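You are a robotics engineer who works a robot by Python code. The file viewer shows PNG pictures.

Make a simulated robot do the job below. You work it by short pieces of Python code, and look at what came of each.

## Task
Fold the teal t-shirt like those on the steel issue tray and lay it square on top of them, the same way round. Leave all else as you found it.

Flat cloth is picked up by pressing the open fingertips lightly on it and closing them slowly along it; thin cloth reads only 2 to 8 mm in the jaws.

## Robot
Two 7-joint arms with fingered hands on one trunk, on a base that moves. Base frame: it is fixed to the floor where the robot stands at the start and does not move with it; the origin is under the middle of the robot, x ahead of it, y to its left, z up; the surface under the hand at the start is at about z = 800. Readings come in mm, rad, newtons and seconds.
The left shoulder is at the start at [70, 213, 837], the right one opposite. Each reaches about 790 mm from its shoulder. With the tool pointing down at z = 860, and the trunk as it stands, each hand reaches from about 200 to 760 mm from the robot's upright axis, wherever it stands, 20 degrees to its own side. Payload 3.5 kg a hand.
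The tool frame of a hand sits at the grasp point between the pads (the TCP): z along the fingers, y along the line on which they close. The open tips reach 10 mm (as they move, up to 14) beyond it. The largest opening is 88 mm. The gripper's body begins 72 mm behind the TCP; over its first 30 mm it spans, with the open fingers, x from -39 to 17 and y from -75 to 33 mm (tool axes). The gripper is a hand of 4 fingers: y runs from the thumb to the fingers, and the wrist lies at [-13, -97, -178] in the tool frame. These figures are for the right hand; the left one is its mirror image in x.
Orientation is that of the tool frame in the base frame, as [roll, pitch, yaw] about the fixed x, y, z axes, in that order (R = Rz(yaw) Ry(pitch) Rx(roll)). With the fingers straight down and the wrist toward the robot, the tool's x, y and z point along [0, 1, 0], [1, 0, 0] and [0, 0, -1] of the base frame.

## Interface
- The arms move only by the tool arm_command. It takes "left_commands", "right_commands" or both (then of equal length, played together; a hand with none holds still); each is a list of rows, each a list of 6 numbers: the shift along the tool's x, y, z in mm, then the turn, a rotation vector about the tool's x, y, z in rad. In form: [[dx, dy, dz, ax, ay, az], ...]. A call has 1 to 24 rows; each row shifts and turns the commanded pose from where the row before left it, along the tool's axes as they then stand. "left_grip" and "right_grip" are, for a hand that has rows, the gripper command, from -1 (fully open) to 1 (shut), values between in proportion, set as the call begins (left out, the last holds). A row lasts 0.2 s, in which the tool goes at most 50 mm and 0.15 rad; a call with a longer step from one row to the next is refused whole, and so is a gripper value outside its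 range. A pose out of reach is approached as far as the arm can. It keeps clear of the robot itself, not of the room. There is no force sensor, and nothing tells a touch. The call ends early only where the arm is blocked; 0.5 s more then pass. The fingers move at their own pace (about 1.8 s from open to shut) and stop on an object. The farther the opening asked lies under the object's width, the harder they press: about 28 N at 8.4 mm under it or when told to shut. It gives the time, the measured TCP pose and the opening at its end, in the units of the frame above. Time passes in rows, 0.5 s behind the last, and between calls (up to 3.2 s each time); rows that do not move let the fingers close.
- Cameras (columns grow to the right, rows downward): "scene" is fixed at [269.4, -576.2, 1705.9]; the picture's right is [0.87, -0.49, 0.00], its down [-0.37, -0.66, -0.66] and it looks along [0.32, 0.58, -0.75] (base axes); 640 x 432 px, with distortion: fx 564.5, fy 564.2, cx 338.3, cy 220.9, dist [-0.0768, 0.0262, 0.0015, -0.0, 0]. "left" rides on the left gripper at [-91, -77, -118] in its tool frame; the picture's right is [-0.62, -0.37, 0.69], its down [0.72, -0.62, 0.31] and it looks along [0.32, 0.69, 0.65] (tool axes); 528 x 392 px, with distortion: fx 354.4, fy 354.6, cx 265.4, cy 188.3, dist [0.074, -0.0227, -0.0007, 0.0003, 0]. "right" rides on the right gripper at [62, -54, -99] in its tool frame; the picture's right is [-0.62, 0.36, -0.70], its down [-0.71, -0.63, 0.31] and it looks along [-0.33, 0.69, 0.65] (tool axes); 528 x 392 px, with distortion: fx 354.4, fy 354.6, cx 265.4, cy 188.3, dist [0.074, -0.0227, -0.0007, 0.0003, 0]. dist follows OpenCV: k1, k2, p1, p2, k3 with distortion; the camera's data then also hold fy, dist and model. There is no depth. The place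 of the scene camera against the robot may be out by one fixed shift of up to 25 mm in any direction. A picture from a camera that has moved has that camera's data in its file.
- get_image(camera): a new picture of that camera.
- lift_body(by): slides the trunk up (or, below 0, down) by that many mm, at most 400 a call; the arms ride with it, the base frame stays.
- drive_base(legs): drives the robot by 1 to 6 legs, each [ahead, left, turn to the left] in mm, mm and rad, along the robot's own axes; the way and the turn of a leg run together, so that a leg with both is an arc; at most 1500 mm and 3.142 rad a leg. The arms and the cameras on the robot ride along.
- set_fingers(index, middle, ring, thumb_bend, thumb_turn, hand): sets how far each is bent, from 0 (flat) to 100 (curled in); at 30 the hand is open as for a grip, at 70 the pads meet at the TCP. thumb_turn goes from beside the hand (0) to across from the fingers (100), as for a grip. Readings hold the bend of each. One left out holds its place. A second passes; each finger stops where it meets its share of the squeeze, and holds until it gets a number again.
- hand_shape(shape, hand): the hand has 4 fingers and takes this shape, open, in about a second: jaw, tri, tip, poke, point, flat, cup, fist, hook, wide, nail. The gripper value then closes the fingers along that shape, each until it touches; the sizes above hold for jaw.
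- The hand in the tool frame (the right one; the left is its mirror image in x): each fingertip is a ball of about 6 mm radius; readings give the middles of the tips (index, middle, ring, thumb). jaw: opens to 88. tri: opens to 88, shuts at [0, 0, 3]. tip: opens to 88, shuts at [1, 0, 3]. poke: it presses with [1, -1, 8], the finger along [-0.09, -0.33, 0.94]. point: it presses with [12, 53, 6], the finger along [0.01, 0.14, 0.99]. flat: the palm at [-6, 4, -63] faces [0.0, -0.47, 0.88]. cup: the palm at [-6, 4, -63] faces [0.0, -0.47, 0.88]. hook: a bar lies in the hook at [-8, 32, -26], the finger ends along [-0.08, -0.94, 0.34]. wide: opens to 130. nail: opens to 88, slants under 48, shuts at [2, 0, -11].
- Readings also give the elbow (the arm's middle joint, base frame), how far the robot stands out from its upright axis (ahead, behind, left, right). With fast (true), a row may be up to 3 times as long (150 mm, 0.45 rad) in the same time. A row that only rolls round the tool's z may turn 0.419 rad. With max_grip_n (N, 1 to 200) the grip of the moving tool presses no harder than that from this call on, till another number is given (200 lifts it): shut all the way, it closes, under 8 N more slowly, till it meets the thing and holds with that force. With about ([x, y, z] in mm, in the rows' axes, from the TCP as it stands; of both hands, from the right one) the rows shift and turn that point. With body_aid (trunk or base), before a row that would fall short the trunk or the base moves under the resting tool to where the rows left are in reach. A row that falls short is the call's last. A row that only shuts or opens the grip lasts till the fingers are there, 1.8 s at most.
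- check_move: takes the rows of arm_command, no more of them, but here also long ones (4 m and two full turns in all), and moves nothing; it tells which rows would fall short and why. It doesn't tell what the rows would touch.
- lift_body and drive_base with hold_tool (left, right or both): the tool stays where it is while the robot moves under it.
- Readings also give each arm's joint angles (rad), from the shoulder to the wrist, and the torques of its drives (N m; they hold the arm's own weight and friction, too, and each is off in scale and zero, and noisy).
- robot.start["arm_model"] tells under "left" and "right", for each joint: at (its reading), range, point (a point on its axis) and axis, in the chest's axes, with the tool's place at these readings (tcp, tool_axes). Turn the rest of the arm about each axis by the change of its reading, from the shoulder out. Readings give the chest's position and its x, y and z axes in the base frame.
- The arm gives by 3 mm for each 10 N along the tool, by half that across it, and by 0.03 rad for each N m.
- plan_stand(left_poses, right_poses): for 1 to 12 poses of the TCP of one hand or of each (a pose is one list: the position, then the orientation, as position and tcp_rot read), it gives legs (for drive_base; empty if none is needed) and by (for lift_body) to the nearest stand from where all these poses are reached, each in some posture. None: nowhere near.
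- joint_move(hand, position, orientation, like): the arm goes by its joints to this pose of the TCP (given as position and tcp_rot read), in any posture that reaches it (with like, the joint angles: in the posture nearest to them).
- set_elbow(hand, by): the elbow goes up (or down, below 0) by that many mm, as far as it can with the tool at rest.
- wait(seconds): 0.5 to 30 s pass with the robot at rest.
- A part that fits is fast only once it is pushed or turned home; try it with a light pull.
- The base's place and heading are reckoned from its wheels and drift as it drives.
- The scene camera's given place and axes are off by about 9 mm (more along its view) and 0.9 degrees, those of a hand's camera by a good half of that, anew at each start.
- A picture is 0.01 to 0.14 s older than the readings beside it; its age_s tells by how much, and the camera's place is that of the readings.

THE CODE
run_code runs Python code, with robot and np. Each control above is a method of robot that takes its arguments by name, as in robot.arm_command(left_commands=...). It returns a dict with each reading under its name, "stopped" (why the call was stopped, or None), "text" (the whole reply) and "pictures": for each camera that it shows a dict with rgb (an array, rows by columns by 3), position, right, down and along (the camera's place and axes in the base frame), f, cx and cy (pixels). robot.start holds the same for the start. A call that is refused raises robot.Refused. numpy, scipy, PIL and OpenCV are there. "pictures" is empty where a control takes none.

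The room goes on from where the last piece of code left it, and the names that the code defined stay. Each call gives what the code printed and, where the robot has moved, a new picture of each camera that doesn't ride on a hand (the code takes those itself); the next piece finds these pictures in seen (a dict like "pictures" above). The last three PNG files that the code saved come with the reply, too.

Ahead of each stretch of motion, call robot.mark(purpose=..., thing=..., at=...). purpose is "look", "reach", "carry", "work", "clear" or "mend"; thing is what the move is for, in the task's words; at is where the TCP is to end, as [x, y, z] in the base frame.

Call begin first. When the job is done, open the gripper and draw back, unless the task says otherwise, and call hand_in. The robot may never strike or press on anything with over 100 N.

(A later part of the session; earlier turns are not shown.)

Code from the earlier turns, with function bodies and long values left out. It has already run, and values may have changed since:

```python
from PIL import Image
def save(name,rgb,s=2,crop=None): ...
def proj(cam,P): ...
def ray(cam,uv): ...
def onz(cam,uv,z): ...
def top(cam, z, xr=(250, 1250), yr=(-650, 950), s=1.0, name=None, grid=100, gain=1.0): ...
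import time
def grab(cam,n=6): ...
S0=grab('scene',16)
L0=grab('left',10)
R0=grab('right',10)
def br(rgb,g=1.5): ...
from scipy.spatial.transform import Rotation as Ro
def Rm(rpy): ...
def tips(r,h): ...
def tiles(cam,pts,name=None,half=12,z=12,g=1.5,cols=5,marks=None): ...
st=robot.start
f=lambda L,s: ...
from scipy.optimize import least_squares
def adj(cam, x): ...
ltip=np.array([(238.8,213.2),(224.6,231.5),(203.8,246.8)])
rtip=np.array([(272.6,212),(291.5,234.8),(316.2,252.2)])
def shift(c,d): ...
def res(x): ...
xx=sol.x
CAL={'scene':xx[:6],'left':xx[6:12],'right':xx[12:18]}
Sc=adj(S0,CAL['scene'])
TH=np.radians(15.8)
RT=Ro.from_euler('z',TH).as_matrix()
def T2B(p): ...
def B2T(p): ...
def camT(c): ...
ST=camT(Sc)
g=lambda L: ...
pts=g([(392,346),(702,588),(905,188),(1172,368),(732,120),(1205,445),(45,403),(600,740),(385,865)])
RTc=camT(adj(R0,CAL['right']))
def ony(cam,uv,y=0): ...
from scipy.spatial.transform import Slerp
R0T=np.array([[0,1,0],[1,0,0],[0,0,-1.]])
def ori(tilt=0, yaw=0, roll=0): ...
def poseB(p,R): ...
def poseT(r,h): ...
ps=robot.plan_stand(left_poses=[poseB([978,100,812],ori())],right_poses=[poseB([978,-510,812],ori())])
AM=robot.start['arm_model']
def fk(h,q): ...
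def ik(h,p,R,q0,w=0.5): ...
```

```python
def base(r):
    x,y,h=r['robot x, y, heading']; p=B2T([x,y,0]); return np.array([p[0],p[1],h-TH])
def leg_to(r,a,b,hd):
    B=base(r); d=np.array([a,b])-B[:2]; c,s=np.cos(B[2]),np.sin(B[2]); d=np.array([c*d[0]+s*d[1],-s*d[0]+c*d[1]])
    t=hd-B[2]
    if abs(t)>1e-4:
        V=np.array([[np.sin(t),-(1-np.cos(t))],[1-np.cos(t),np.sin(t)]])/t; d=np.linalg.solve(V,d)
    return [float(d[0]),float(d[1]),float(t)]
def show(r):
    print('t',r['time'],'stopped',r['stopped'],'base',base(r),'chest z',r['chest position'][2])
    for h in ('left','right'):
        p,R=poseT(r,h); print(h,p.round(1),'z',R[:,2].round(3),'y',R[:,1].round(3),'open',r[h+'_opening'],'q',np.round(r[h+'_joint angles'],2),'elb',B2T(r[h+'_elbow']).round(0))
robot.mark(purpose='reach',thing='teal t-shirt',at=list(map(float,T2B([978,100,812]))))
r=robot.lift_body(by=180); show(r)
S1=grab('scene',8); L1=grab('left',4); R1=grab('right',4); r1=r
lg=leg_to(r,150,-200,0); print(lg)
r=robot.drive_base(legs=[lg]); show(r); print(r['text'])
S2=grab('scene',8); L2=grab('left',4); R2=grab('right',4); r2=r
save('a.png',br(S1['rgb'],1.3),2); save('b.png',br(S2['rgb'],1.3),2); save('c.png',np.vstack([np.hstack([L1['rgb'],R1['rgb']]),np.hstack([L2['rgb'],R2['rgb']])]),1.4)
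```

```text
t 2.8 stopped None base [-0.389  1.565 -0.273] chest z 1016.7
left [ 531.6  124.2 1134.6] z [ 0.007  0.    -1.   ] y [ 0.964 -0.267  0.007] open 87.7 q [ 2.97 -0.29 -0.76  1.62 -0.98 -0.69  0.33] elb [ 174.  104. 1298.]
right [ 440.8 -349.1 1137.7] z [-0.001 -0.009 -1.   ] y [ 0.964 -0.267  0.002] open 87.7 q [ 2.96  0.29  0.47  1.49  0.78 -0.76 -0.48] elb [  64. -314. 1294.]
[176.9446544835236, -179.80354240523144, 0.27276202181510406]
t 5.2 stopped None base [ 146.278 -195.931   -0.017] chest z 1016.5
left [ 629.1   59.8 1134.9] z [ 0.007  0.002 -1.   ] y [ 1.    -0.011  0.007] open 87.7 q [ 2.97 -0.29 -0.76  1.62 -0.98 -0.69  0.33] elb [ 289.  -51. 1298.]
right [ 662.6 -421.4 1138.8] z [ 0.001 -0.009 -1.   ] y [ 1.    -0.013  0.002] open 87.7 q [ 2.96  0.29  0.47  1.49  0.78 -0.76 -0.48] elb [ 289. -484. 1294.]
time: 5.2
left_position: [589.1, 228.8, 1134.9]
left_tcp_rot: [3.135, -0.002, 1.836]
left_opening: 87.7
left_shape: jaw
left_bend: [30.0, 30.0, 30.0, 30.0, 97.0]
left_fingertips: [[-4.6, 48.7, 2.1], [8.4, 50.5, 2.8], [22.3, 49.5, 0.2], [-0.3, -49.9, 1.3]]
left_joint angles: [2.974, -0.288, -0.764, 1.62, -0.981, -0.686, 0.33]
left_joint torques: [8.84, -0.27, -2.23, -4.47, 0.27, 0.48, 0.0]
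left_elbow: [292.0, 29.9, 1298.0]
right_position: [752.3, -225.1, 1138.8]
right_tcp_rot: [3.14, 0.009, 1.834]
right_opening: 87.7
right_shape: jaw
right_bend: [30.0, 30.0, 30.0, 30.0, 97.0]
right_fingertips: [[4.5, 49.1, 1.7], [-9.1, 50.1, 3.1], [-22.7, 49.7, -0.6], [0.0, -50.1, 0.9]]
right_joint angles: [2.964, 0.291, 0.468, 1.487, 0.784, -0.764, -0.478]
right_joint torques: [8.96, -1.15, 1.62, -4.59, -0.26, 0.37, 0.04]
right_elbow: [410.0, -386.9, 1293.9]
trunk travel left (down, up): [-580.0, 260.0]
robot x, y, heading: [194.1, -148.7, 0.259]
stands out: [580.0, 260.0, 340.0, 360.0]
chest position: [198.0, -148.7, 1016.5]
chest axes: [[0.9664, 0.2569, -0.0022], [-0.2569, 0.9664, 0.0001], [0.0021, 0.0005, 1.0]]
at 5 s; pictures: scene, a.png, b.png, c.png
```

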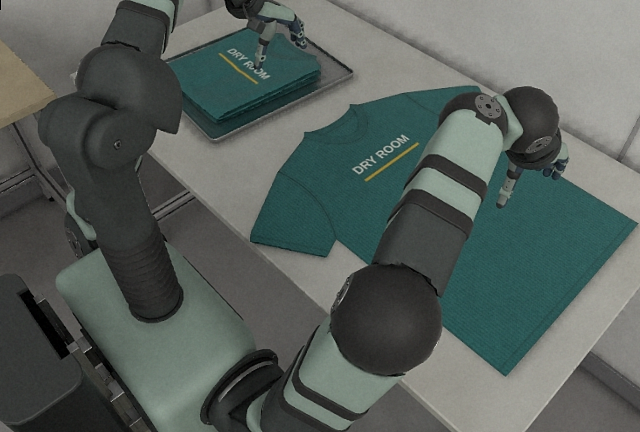

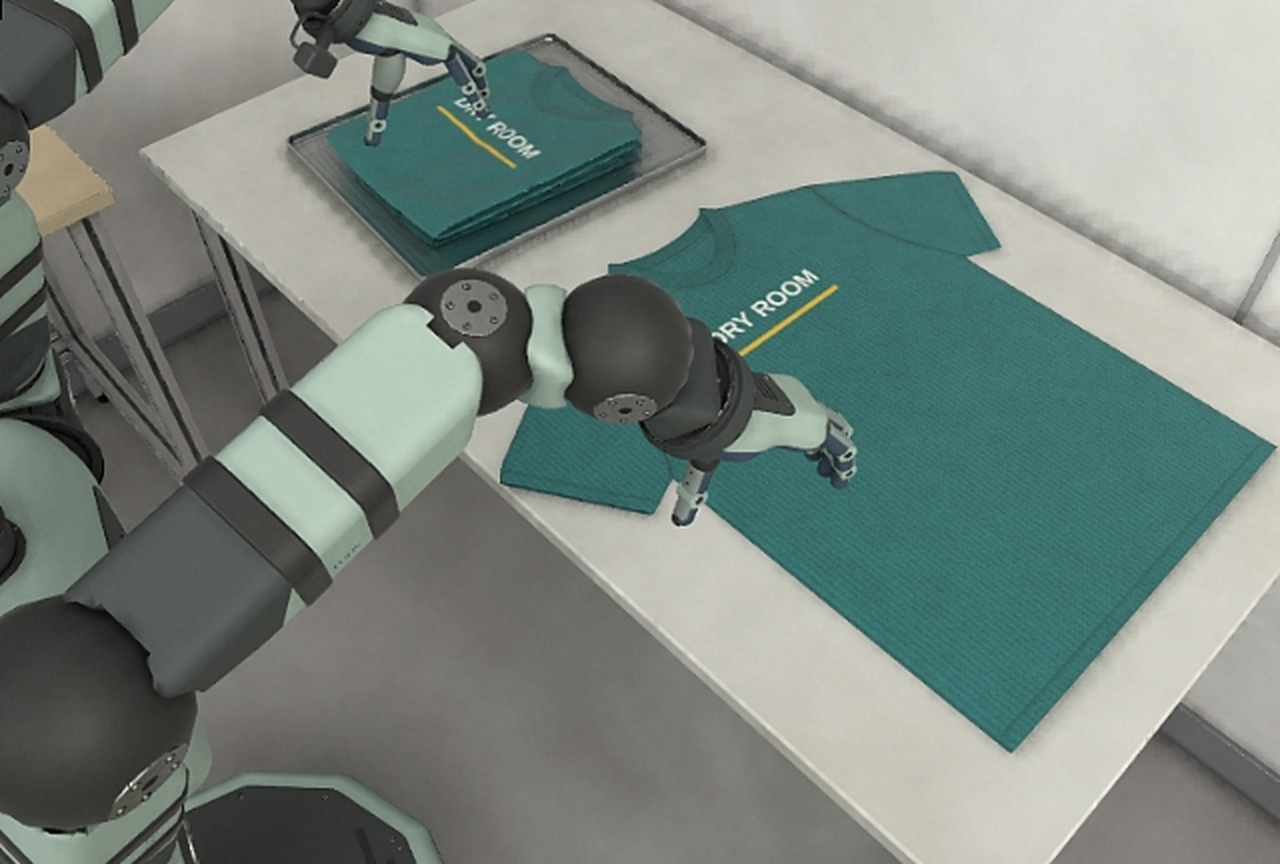

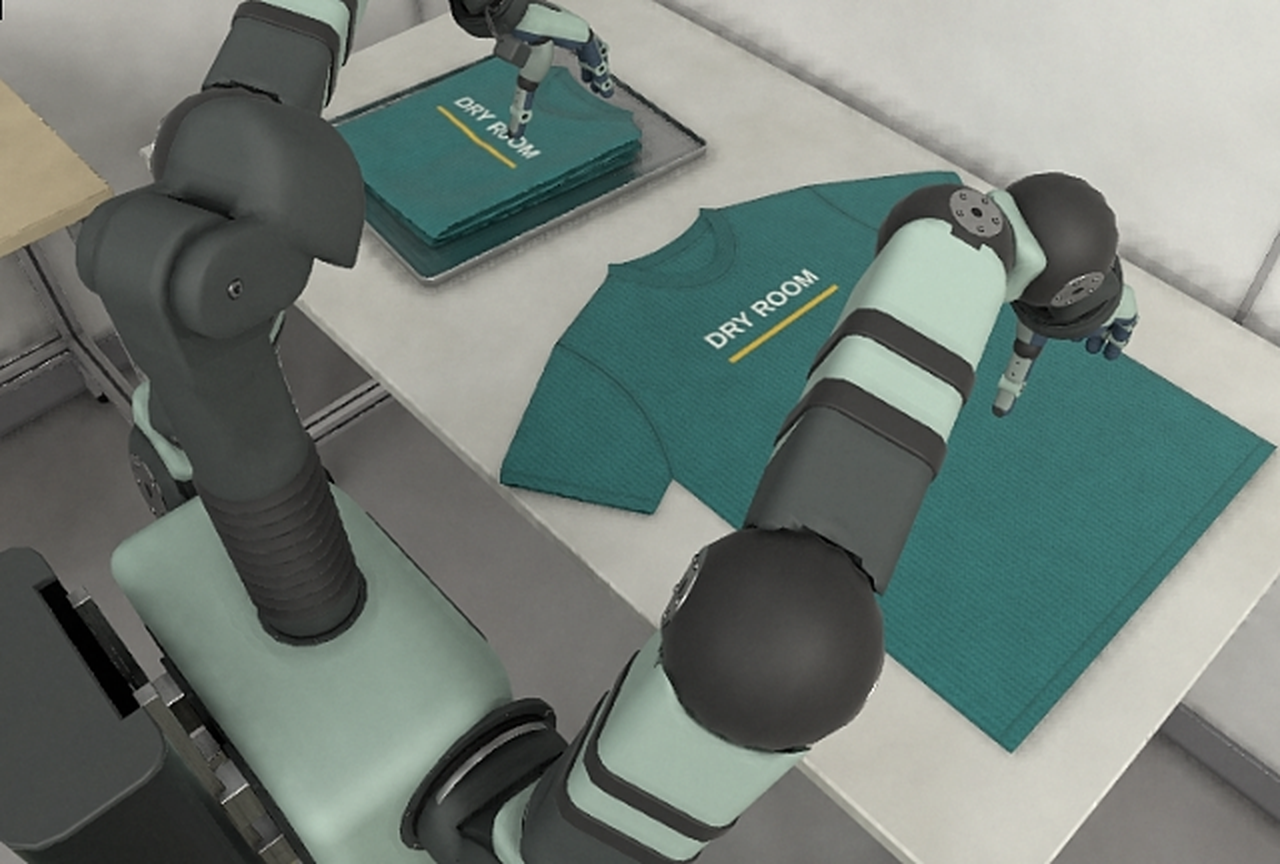

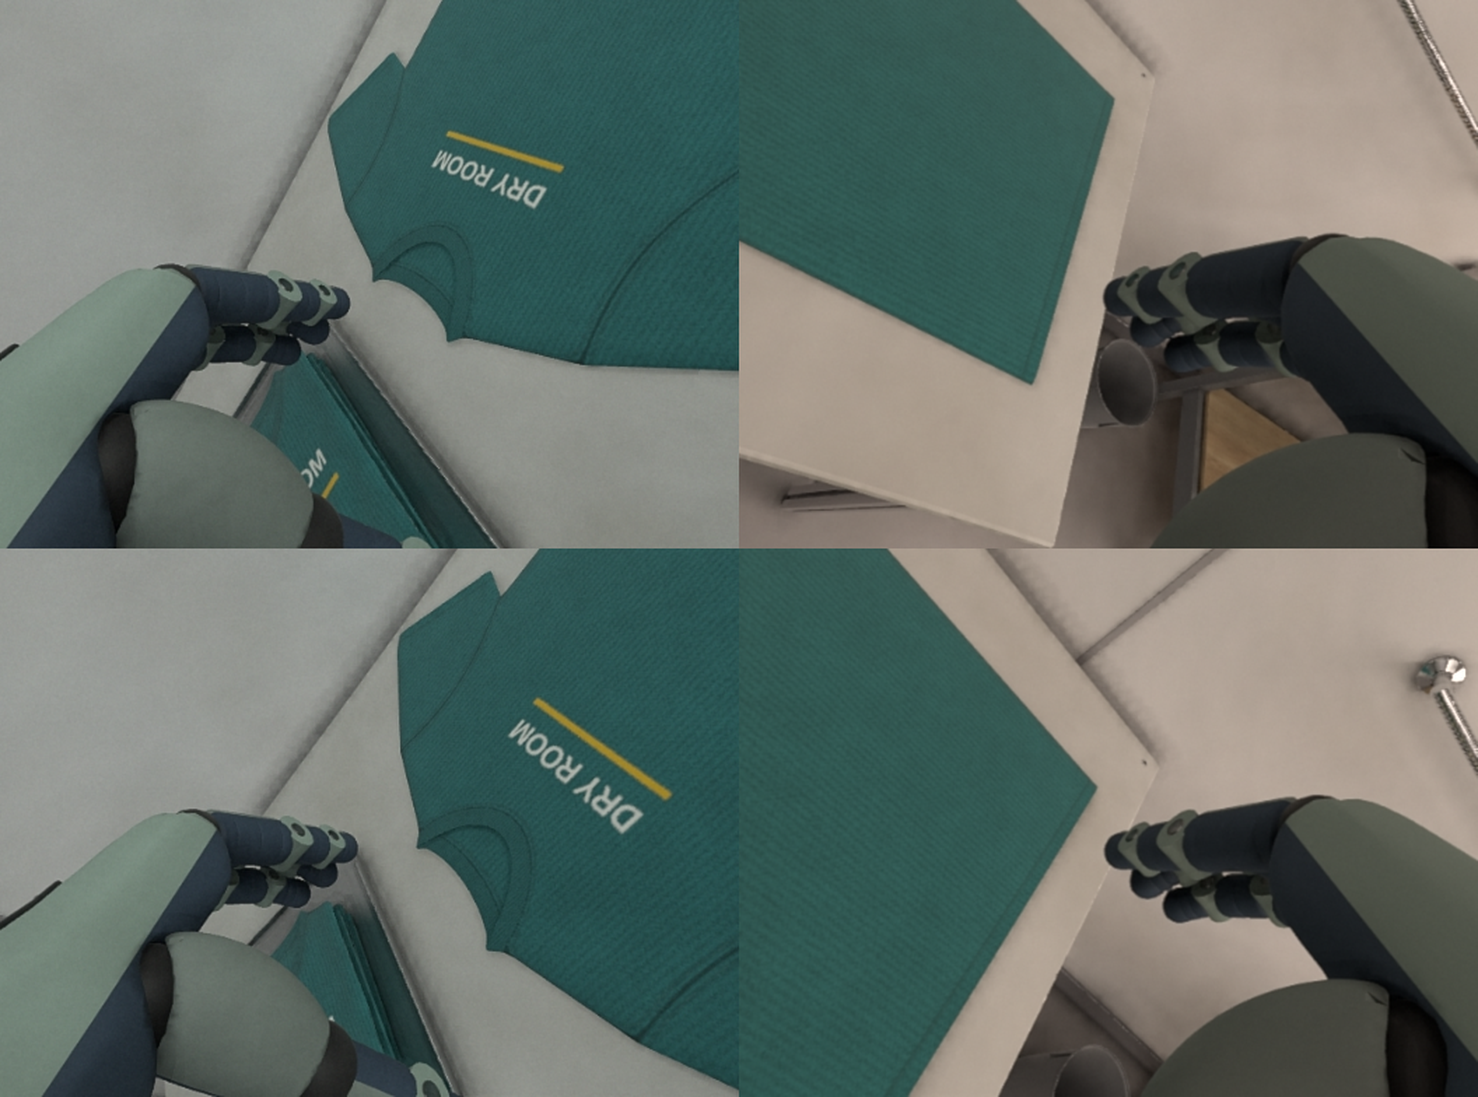

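```python
def cc(c,k): return camT(adj(c,CAL[k]))
PT={'barN':(752,-51),'barF':(932,-50),'colF':(916,163),'colN':(764,163.6),'shF':(1052,101),'shN':(630,103),'slF':(1219,-12),'cuffF':(1133,-143.6),'pitF':(1086,-124),'hemF':(1077,-535.6),'hemN':(589.6,-535.8)}
def predict(c,keys): return [tuple(proj(c,np.r_[PT[k],810])) for k in keys]
kl=['barN','barF','colF','colN','shF','shN','slF','cuffF','pitF']
a=tiles(cc(L1,'left'),predict(cc(L1,'left'),kl),half=12,z=11,g=1.8,cols=5)
b=tiles(cc(L2,'left'),predict(cc(L2,'left'),kl),half=12,z=11,g=1.8,cols=5)
Image.fromarray(np.vstack([a,b])).save('a.png')
a=tiles(cc(R1,'right'),predict(cc(R1,'right'),['hemF','hemN']),half=12,z=11,g=1.5,cols=5)
b=tiles(cc(R2,'right'),predict(cc(R2,'right'),['hemF']),half=12,z=11,g=1.5,cols=5)
tp=[tuple(proj(Sc,tips(rr,h)[i])) for rr,h,i in ((r1,'left',3),(r1,'right',3),(r1,'right',2))]
c=tiles(S1,tp,half=12,z=11,g=1.5,cols=5)
tp2=[tuple(proj(Sc,tips(rr,h)[i])) for rr,h,i in ((r2,'left',3),(r2,'right',3),(r2,'right',2))]
d=tiles(S2,tp2,half=12,z=11,g=1.5,cols=5)
Image.fromarray(np.vstack([a,b,c,d])).save('b.png')
a=top(cc(S1,'scene'),848,xr=(560,1040),yr=(220,640),s=1.8,gain=1.6,grid=50); b=top(cc(S2,'scene'),848,xr=(560,1040),yr=(220,640),s=1.8,gain=1.6,grid=50)
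Image.fromarray(np.hstack([a,b])).save('c.png')
```

```text
at 5 s; pictures: a.png, b.png, c.png
```

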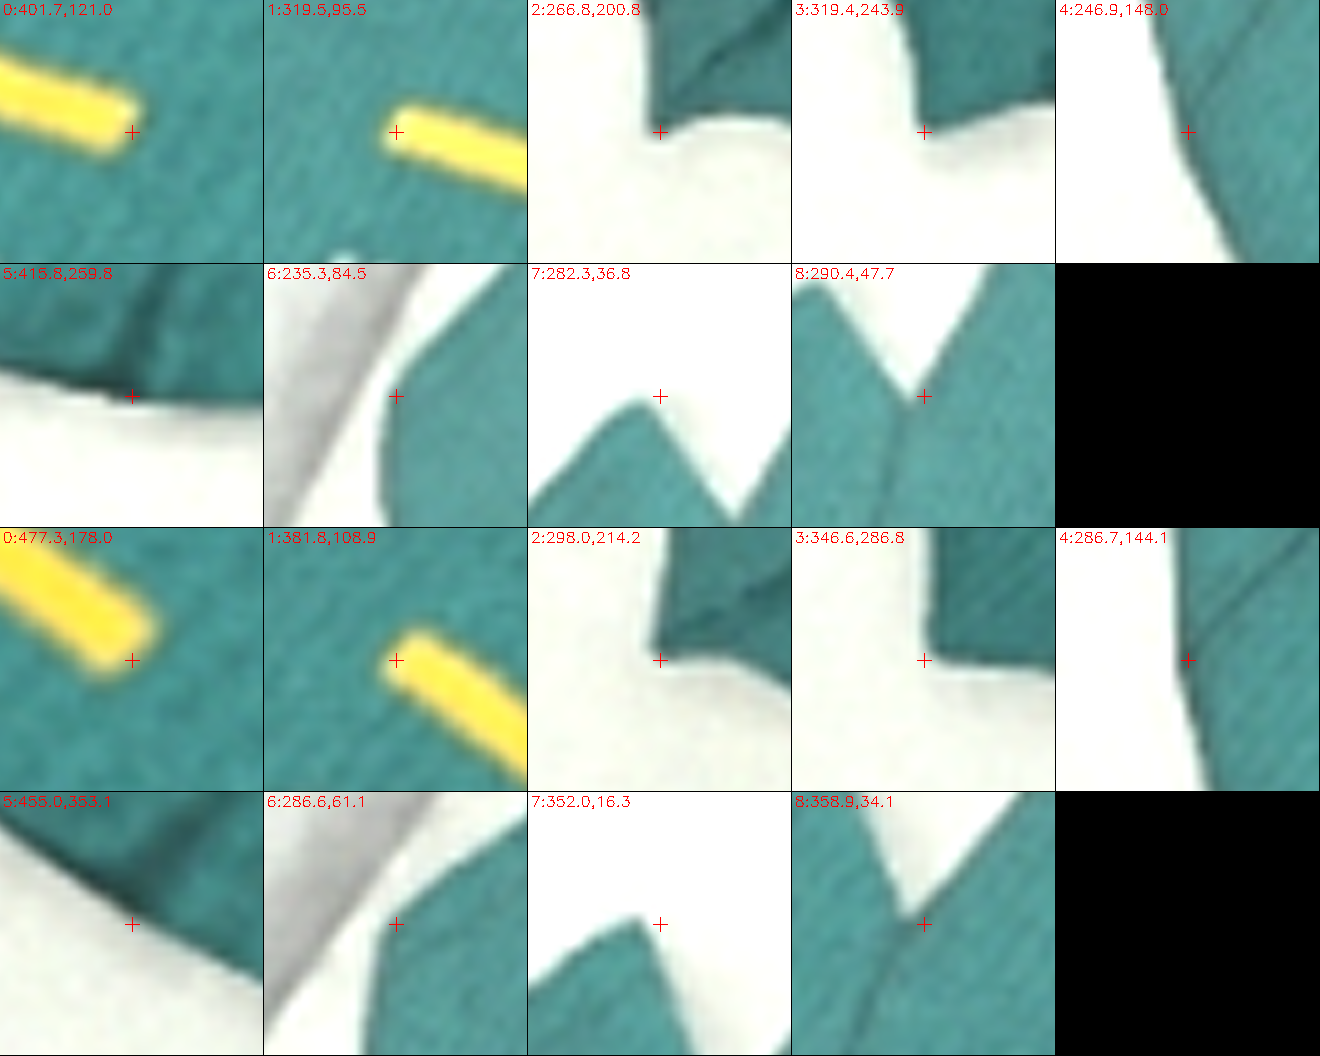

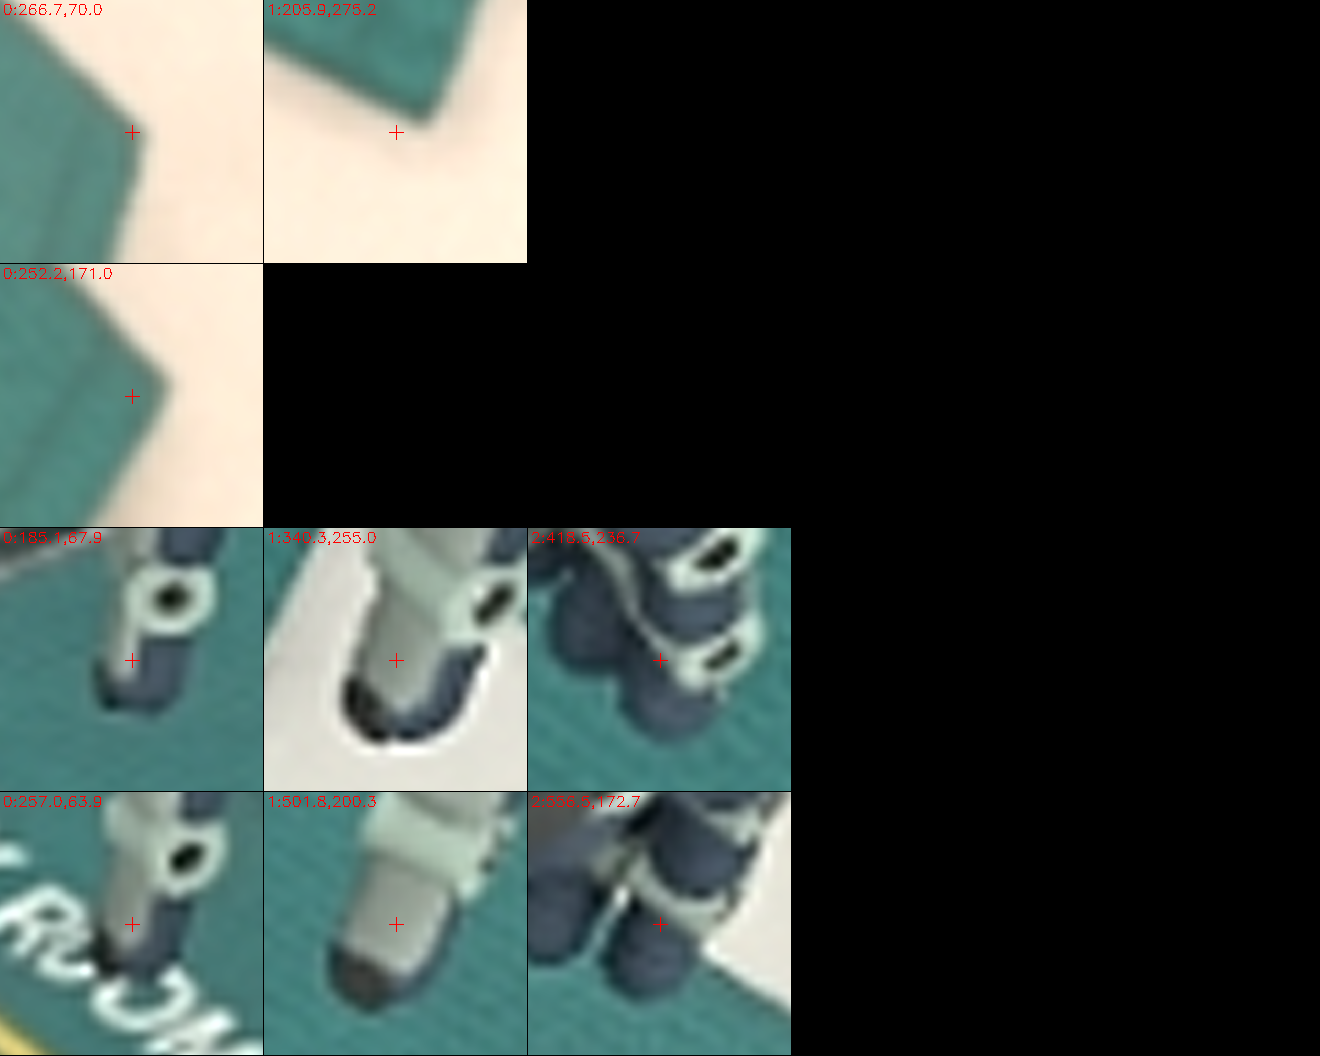

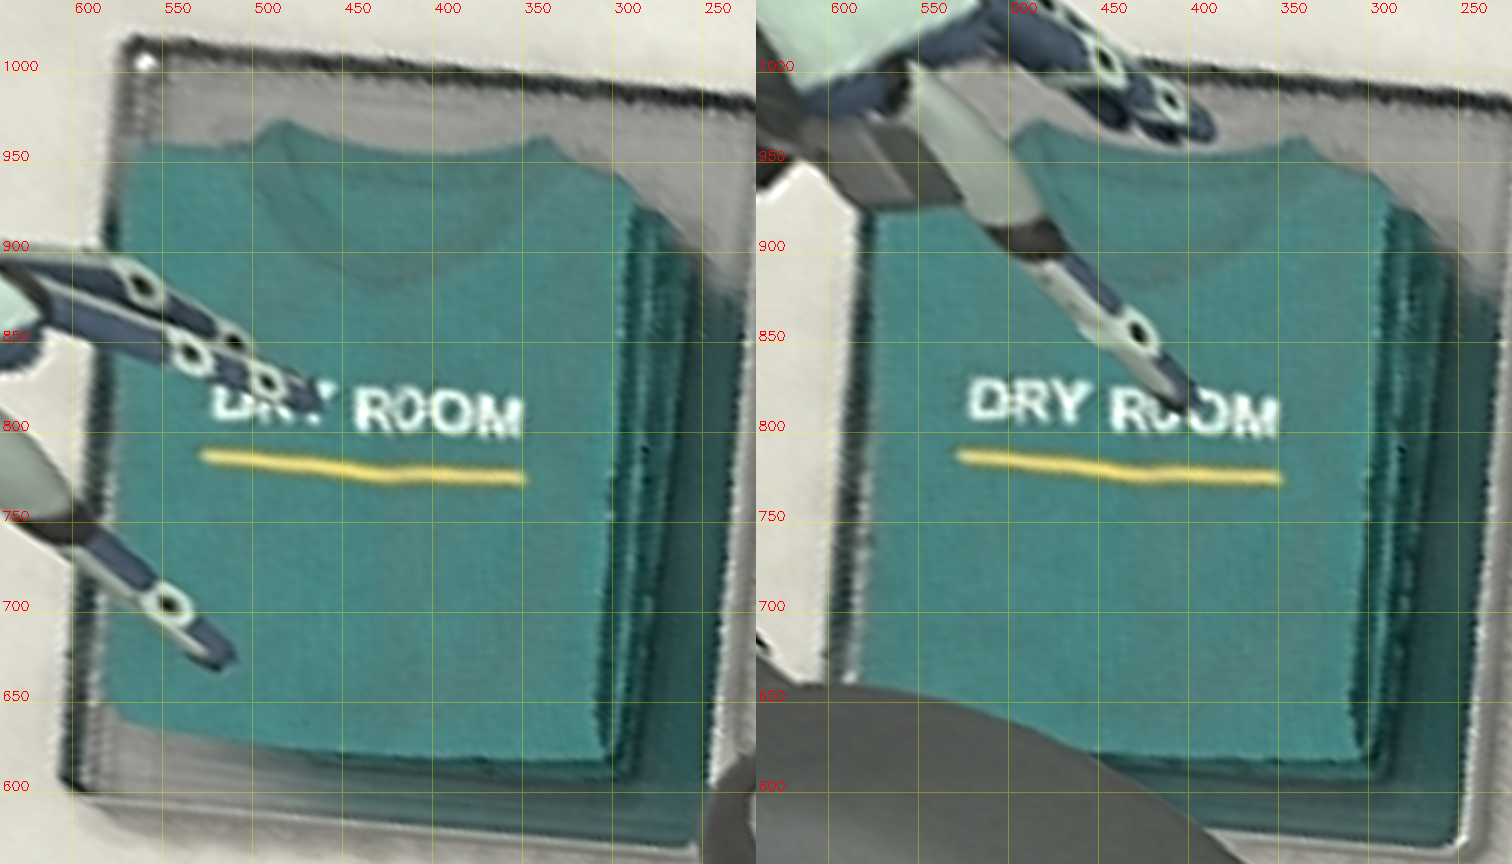

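```python
obs={ 'barN':dict(S=(364.8,180.0),L0=(329.0,49.6),L1=(401.6,120.8),L2=(477.5,177.2)),
 'barF':dict(S=(418.2,142.6),L0=(247.6,35.9),L1=(319.0,95.2),L2=(381.7,107.7)),
 'colF':dict(S=(349.3,103.3),L0=(186.0,167.5),L1=(265.8,201.3),L2=(297.0,214.0)),
 'colN':dict(S=(303.6,131.3),L1=(319.0,244.3),L2=(347.0,286.8)),
 'shF':dict(S=(403.5,92.9),L0=(173.3,109.5),L1=(245.8,148.7),L2=(285.6,144.7)),
 'shN':dict(S=(277.6,171.0),L0=(331.0,223.8),L1=(415.4,260.0),L2=(455.0,352.3)),
 'slF':dict(S=(477.3,85.8),L0=(169.8,40.0),L1=(235.1,83.4),L2=(285.9,61.2)),
 'cuffF':dict(S=(500.3,123.2),L1=(281.0,36.8),L2=(350.5,15.4)),
 'pitF':dict(S=(482.6,127.9),L1=(288.9,48.4),L2=(357.1,33.8)),
 'hemF':dict(S=(638.0,223.0),R0=(333.3,19.8),R1=(268.0,69.7),R2=(255.9,169.9)),
 'hemN':dict(S=(505.3,376.3),R0=(301.5,249.6),R1=(208.9,274.9))}
tob=[(0,'left',3,(202.5,146.0)),(0,'left',0,(250.7,132.0)),(0,'right',3,(338.0,329.5)),(0,'right',2,(404.2,312.5)),
 (1,'left',3,(186.0,68.9)),(1,'right',3,(340.6,257.4)),(1,'right',2,(419.2,239.7)),(2,'left',3,(257.6,65.3)),(2,'right',3,(500.6,202.8)),(2,'right',2,(554.7,175.6))]
rs=[st,r1,r2]; cams={'L0':L0,'L1':L1,'L2':L2,'R0':R0,'R1':R1,'R2':R2}; nm=list(obs)
def odo(P,o,vec=False):
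    Rz=Ro.from_euler('z',o[2]).as_matrix(); c=np.array([194,-149,0.])
    return Rz@P if vec else Rz@(P-c)+c+np.r_[o[:2],0]
def res(x):
    s=adj(S0,x[0:6]); z=x[18]; d={'L':x[19:22],'R':x[22:25]}; o=x[25:28]; cal={'L':x[6:12],'R':x[12:18]}
    out=[x[0:3]/16,x[3:6]/0.01,x[6:9]/3.5,x[9:12]/0.006,x[12:15]/3.5,x[15:18]/0.006,[(z-804)/10],x[19:25]/2.2,o/[4,4,0.006]]
    out+= [(proj(adj(L0,cal['L']),tips(st,'left')[:3])-ltip).ravel()/1.5,(proj(adj(R0,cal['R']),tips(st,'right')[:3])-rtip).ravel()/1.5]
    C={'S':s}
    for k,c in cams.items():
        c=shift(adj(c,cal[k[0]]),d[k[0]])
        if k[1]=='2':
            c['position']=odo(c['position'],o)
            for a in ('right','down','along'): c[a]=odo(c[a],o,True)
        C[k]=c
    Ps={}
    for i,n in enumerate(nm):
        P=np.r_[x[28+2*i:30+2*i],z-(0 if 'bar' in n else 2)]; Ps[n]=P
        for k,uv in obs[n].items(): out.append((proj(C[k],P)-uv)/0.6)
    for j,h,i,uv in tob:
        P=tips(rs[j],h)[i]+d[h[0].upper()]
        if j==2: P=odo(P,o)
        out.append((proj(s,P)-uv)/0.9)
    return np.concatenate(out)
x0=np.r_[xx[:19],np.zeros(9),np.concatenate([T2B(np.r_[PT[n],0])[:2] for n in nm])]
sol=least_squares(res,x0,x_scale='jac'); X=sol.x
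print(X[:6],X[6:12],X[12:18],X[18],X[19:25],X[25:28]); print(np.abs(sol.fun).max(),np.sqrt(np.mean(sol.fun**2)))
print(np.sqrt(np.diag(np.linalg.inv(sol.jac.T@sol.jac)))[:28])
CAL={'scene':X[:6],'left':X[6:12],'right':X[12:18]}
for i,n in enumerate(nm): PT[n]=B2T(np.r_[X[28+2*i:30+2*i],0])[:2]; print(n,PT[n])
ST=cc(S0,'scene')
def tri(cs,uvs):
    A=np.zeros((3,3)); b=np.zeros(3)
    for c,uv in zip(cs,uvs):
        d=ray(c,[uv])[0]; M=np.eye(3)-np.outer(d,d); A+=M; b+=M@c['position']
    P=np.linalg.solve(A,b); return P,[np.round(proj(c,P)-uv,1) for c,uv in zip(cs,uvs)]
print('stack bar end',tri([ST,cc(L1,'left')],[g([(702,588)])[0],(337/1.4,474/1.4)]))
for n,uv in dict(pitN=(336.1,238.7),slN=(249.3,241.2),cuffN=(327,257)).items(): print(n,onz(ST,[uv],X[18]-2))
print(onz(ST,f([(480,465),(900,842),(1153,1075),(1310,1075),(1595,703),(830,4),(1595,435)],2.5),X[18]-5))
save('a.png',br(L1['rgb'],2),5,(160,220,380,392)); save('b.png',br(S1['rgb'],1.8),7,(135,10,360,150))
```

```text
[-8.673  8.049  0.586 -0.019  0.003 -0.02 ] [-3.661  5.681  5.738 -0.006  0.011  0.009] [-0.601 -2.719 -0.82   0.012 -0.005  0.005] 808.2192594975619 [ 0.446  0.361 -1.008 -0.252 -0.348  0.912] [-0.666  1.38  -0.002]
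1.9675226070362084 0.639461473334957
[3.448 3.231 3.097 0.003 0.003 0.003 0.663 0.816 2.009 0.003 0.002 0.003 0.709 0.763 2.153 0.003 0.003 0.003 2.004 1.793 1.899 1.746 1.778 1.872
 1.743 0.816 1.022 0.001]
barN [753.874 -51.657]
barF [934.969 -51.245]
colF [920.713 164.259]
colN [766.421 164.164]
shF [1057.175  102.424]
shN [632.59  103.476]
slF [1225.735  -13.019]
cuffF [1141.705 -144.815]
pitF [1094.143 -124.063]
hemF [1089.417 -539.588]
hemN [ 593.479 -539.464]
stack bar end (array([778.936, 351.994, 840.615]), [array([-0.1,  0.2]), array([-0.4, -0.2])])
pitN [[ 593.795 -125.143  806.219]]
slN [[462.989  -9.359 806.219]]
cuffN [[ 548.831 -145.731  806.219]]
[[ 469.222  202.054  803.219]
 [ 471.147 -311.654  803.219]
 [ 467.715 -542.473  803.219]
 [ 540.398 -614.536  803.219]
 [ 950.716 -608.726  803.219]
 [1252.061  572.357  803.219]
 [1235.433 -468.292  803.219]]
at 5 s; pictures: a.png, b.png
```

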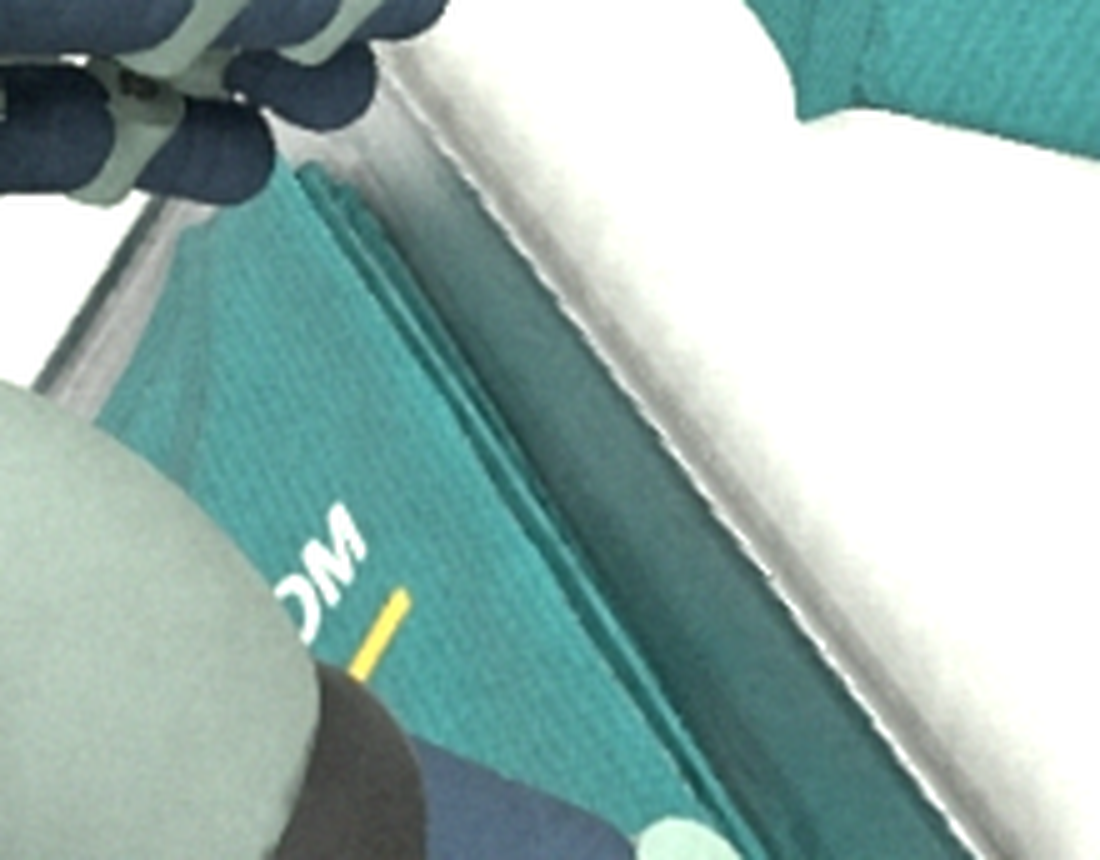

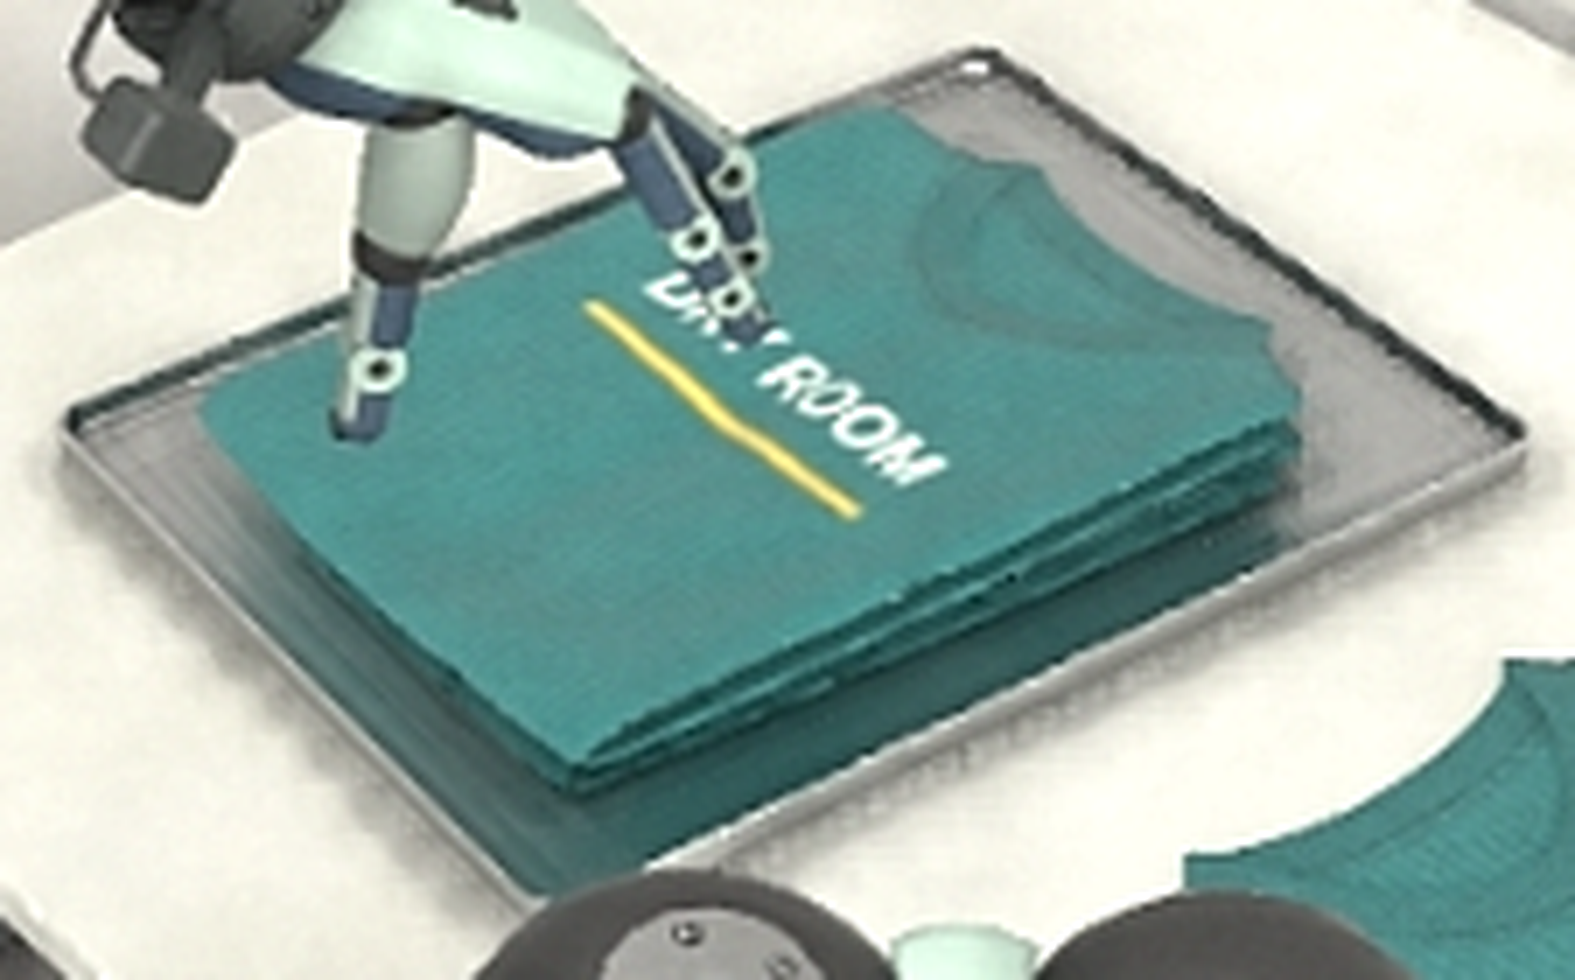

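```python
print('chest front',B2T(onz(adj(S2,CAL['scene']),f([(335,485),(490,645),(510,690)],2),1080)))
CMD={}
def sync(r):
    global cur; cur=r
    for h in ('left','right'): CMD[h]=poseT(r,h)
def rows_from(p0,R0_,poses):
    rows=[]
    for p,R in poses:
        rows.append([float(v) for v in np.r_[R0_.T@(p-p0),Ro.from_matrix(R0_.T@R).as_rotvec()]]); p0,R0_=p,R
    return rows
def ease(n,ramp=2):
    v=np.minimum(1,np.minimum((np.arange(n)+.5)/max(ramp,1e-6),(n-np.arange(n)-.5)/max(ramp,1e-6))) if ramp else np.ones(n)
    return np.cumsum(v)/v.sum()
def path(h,way,n,ramp=2,smooth=0,start=None):
    # way: list of (p,R); polyline by arc length, corners rounded by `smooth` mm
    W=[start or CMD[h]]+[(np.array(p,float),R) for p,R in way]
    d=[max(np.linalg.norm(W[i+1][0]-W[i][0]),330*Ro.from_matrix(W[i][1].T@W[i+1][1]).magnitude(),1e-3) for i in range(len(W)-1)]
    s=np.r_[0,np.cumsum(d)]; sl=Slerp(s,Ro.from_matrix([w[1] for w in W])); Pm=np.array([w[0] for w in W])
    at=lambda t:np.stack([np.interp(t,s,Pm[:,k]) for k in range(3)],-1)
    out=[]
    for t in ease(n,ramp)*s[-1]:
        t=min(t,s[-1]); w=min(smooth,t,s[-1]-t)
        out.append((at(np.linspace(t-w,t+w,21)).mean(0),sl(t).as_matrix()))
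    return out
def play(P,check=False,grips={},**kw):
    global cur
    args={h+'_commands':rows_from(*CMD[h],P[h]) for h in P}
    mx=max(np.linalg.norm(np.array(v)[:,:3],axis=1).max() for v in args.values()); mr=max(np.linalg.norm(np.array(v)[:,3:],axis=1).max() for v in args.values())
    if check:
        c=robot.check_move(**args); print('max step',round(mx,1),round(mr,3),c['text']); return c
    for h in grips: args[h+'_grip']=float(grips[h])
    r=robot.arm_command(**args,**kw); cur=r
    for h in P:
        CMD[h]=P[h][-1]; p,R=poseT(r,h)
        print(h,'at',p.round(1),'err',(p-CMD[h][0]).round(1),'rot',round(Ro.from_matrix(R.T@CMD[h][1]).magnitude(),3),'open',r[h+'_opening'],'q',np.round(r[h+'_joint angles'],2))
    if r['stopped']: print('STOPPED',r['stopped'])
    return r
def mark(purpose,thing,p): robot.mark(purpose=purpose,thing=thing,at=[float(v) for v in T2B(p)])
mark('reach','teal t-shirt',[984,100,812])
r=robot.drive_base(legs=[leg_to(r2,285,-205,0)]); show(r); sync(r)
P={'left':path('left',[([984,98,870],ori())],10),'right':path('right',[([982,-512,870],ori())],10)}
play(P,check=True);
```

```text
chest front [[ 265.14  -120.424 1080.   ]
 [ 264.643 -295.224 1080.   ]
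 [ 253.969 -328.172 1080.   ]]
t 7.2 stopped None base [ 293.807 -207.851    0.001] chest z 1016.5
left [ 767.7   59.3 1135. ] z [ 0.008  0.002 -1.   ] y [1.    0.005 0.008] open 87.7 q [ 2.97 -0.29 -0.76  1.62 -0.98 -0.69  0.33] elb [ 430.  -57. 1298.]
right [ 809.2 -421.5 1139. ] z [ 0.002 -0.009 -1.   ] y [1.    0.005 0.002] open 87.7 q [ 2.96  0.29  0.47  1.49  0.78 -0.76 -0.48] elb [ 437. -490. 1294.]
max step 43.0 0.001 every row is in reach
left fingertips at the last pose, as now bent (base frame): [[968.0, 371.0, 869.0], [965.0, 385.0, 868.0], [961.0, 398.0, 871.0], [871.0, 349.0, 870.0]]
right fingertips at the last pose, as now bent (base frame): [[1130.0, -207.0, 869.0], [1135.0, -220.0, 868.0], [1138.0, -234.0, 871.0], [1036.0, -239.0, 870.0]]
at 7 s; pictures: scene
```

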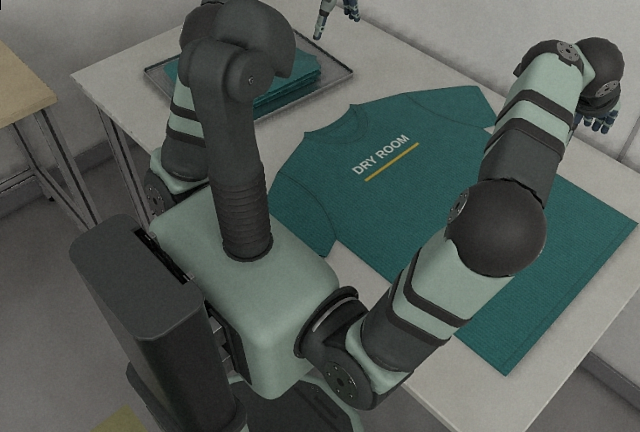

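```python
P={'left':path('left',[([984,102,880],ori()),([984,102,834],ori())],13,smooth=40),'right':path('right',[([982,-517,880],ori()),([982,-517,834],ori())],13,smooth=40)}
t=time.time(); r=play(P,grips={'left':-0.05,'right':-0.05}); print(time.time()-t)
for h in P: print(r[h+'_fingertips'],r[h+'_bend'],r[h+'_joint torques'])
def look(n=3,s=1.45,g=1.5):
    global Lc,Rc,Sn
    Lc=cc(grab('left',n),'left'); Rc=cc(grab('right',n),'right'); Sn=cc(grab('scene',n),'scene')
    save('h.png',br(np.hstack([Lc['rgb'],Rc['rgb']]),g),s)
look()
a=top(Lc,808,xr=(850,1150),yr=(-100,200),s=2.4,gain=1.6,grid=50); b=top(Rc,808,xr=(850,1150),yr=(-650,-350),s=2.4,gain=1.6,grid=50)
Image.fromarray(np.hstack([a,b])).save('a.png')
```

```text
left at [983.4 102.5 835.3] err [-0.6  0.5  1.3] rot 0.006 open 45.5 q [ 2.04  0.   -0.56  1.03 -0.57 -0.27  0.28]
right at [ 981.4 -516.1  834.9] err [-0.6  0.9  0.9] rot 0.003 open 45.5 q [ 2.1   0.4   0.36  1.09  0.33 -0.35 -0.56]
3.183117151260376
[[-5.9, 28.5, 2.6], [8.2, 28.8, 2.5], [23.1, 30.3, 0.0], [0.2, -29.7, 1.7]] [49.0, 49.0, 49.0, 50.0, 100.0] [17.89, -1.39, -2.15, -4.5, 0.23, 0.36, 0.06]
[[4.9, 29.5, 3.6], [-8.9, 28.7, 3.1], [-22.6, 29.6, 0.4], [0.4, -28.4, 2.2]] [49.0, 49.0, 49.0, 50.0, 100.0] [16.23, -1.93, 2.11, -4.53, -0.39, 0.24, 0.02]
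at 11 s; pictures: scene, h.png, a.png
```

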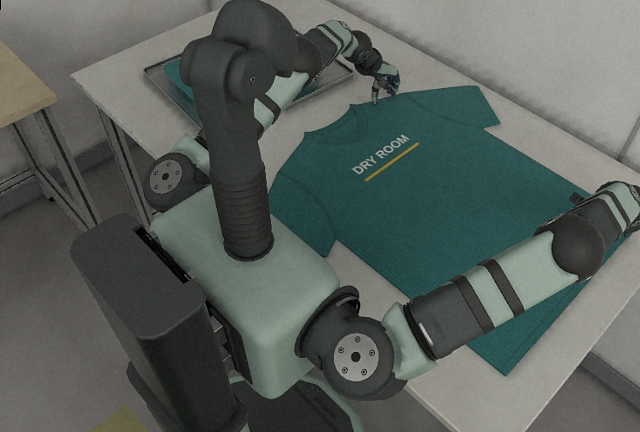

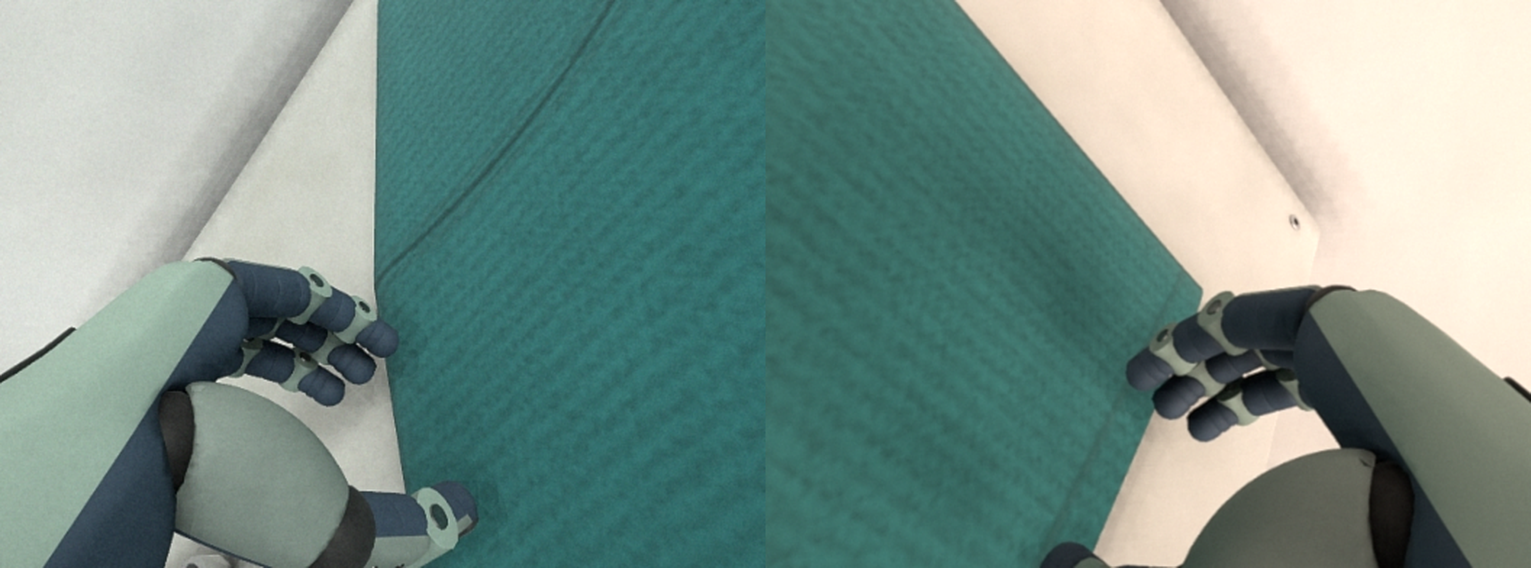

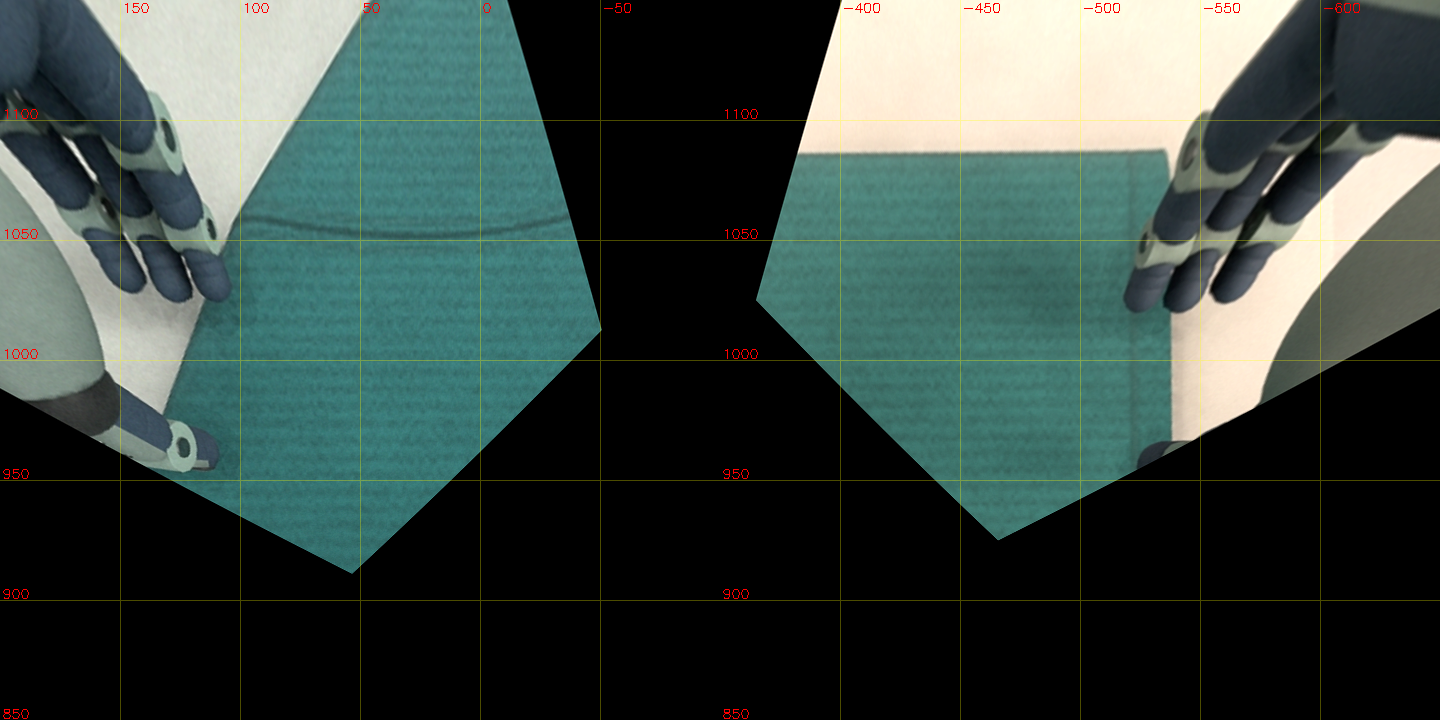

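```python
def goto(tl=None,tr=None,n=4,ramp=1,**kw):
    P={}
    if tl is not None: P['left']=path('left',[tl if isinstance(tl,tuple) else (tl,CMD['left'][1])],n,ramp)
    if tr is not None: P['right']=path('right',[tr if isinstance(tr,tuple) else (tr,CMD['right'][1])],n,ramp)
    return play(P,**kw)
def tq(r):
    for h in ('left','right'): print('   ',h,r[h+'_joint torques'],r[h+'_bend'],[t[2] for t in r[h+'_fingertips']])
r=goto([985,100,816],[981,-515,816],n=4); tq(r)
r=goto([985,100,813],[981,-515,813],n=1); tq(r)
```

```text
left at [984.4 100.4 817.2] err [-0.6  0.4  1.2] rot 0.006 open 45.5 q [ 2.01  0.   -0.56  1.03 -0.56 -0.24  0.28]
right at [ 980.2 -514.2  817.2] err [-0.8  0.8  1.2] rot 0.002 open 45.5 q [ 2.07  0.4   0.36  1.1   0.31 -0.31 -0.55]
    left [17.87, -1.32, -2.17, -3.84, 0.19, 0.43, -0.01] [49.0, 49.0, 49.0, 50.0, 100.0] [2.6, 2.5, 0.0, 1.7]
    right [15.93, -2.75, 2.22, -4.42, -0.37, 0.27, 0.03] [49.0, 49.0, 49.0, 50.0, 100.0] [3.6, 3.1, 0.4, 2.2]
left at [984.6 100.3 816.7] err [-0.4  0.3  3.7] rot 0.009 open 45.5 q [ 2.    0.   -0.56  1.03 -0.55 -0.24  0.28]
right at [ 979.7 -514.8  814.4] err [-1.3  0.2  1.4] rot 0.003 open 45.5 q [ 2.06  0.4   0.36  1.1   0.31 -0.31 -0.55]
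    left [15.09, -0.51, -1.45, -3.56, 0.14, 0.22, 0.01] [49.0, 49.0, 49.0, 50.0, 100.0] [2.6, 2.5, 0.0, 1.7]
    right [15.99, -1.8, 2.11, -4.35, -0.47, 0.33, 0.04] [49.0, 49.0, 49.0, 50.0, 100.0] [3.6, 3.1, 0.4, 2.2]
at 13 s; pictures: scene
```

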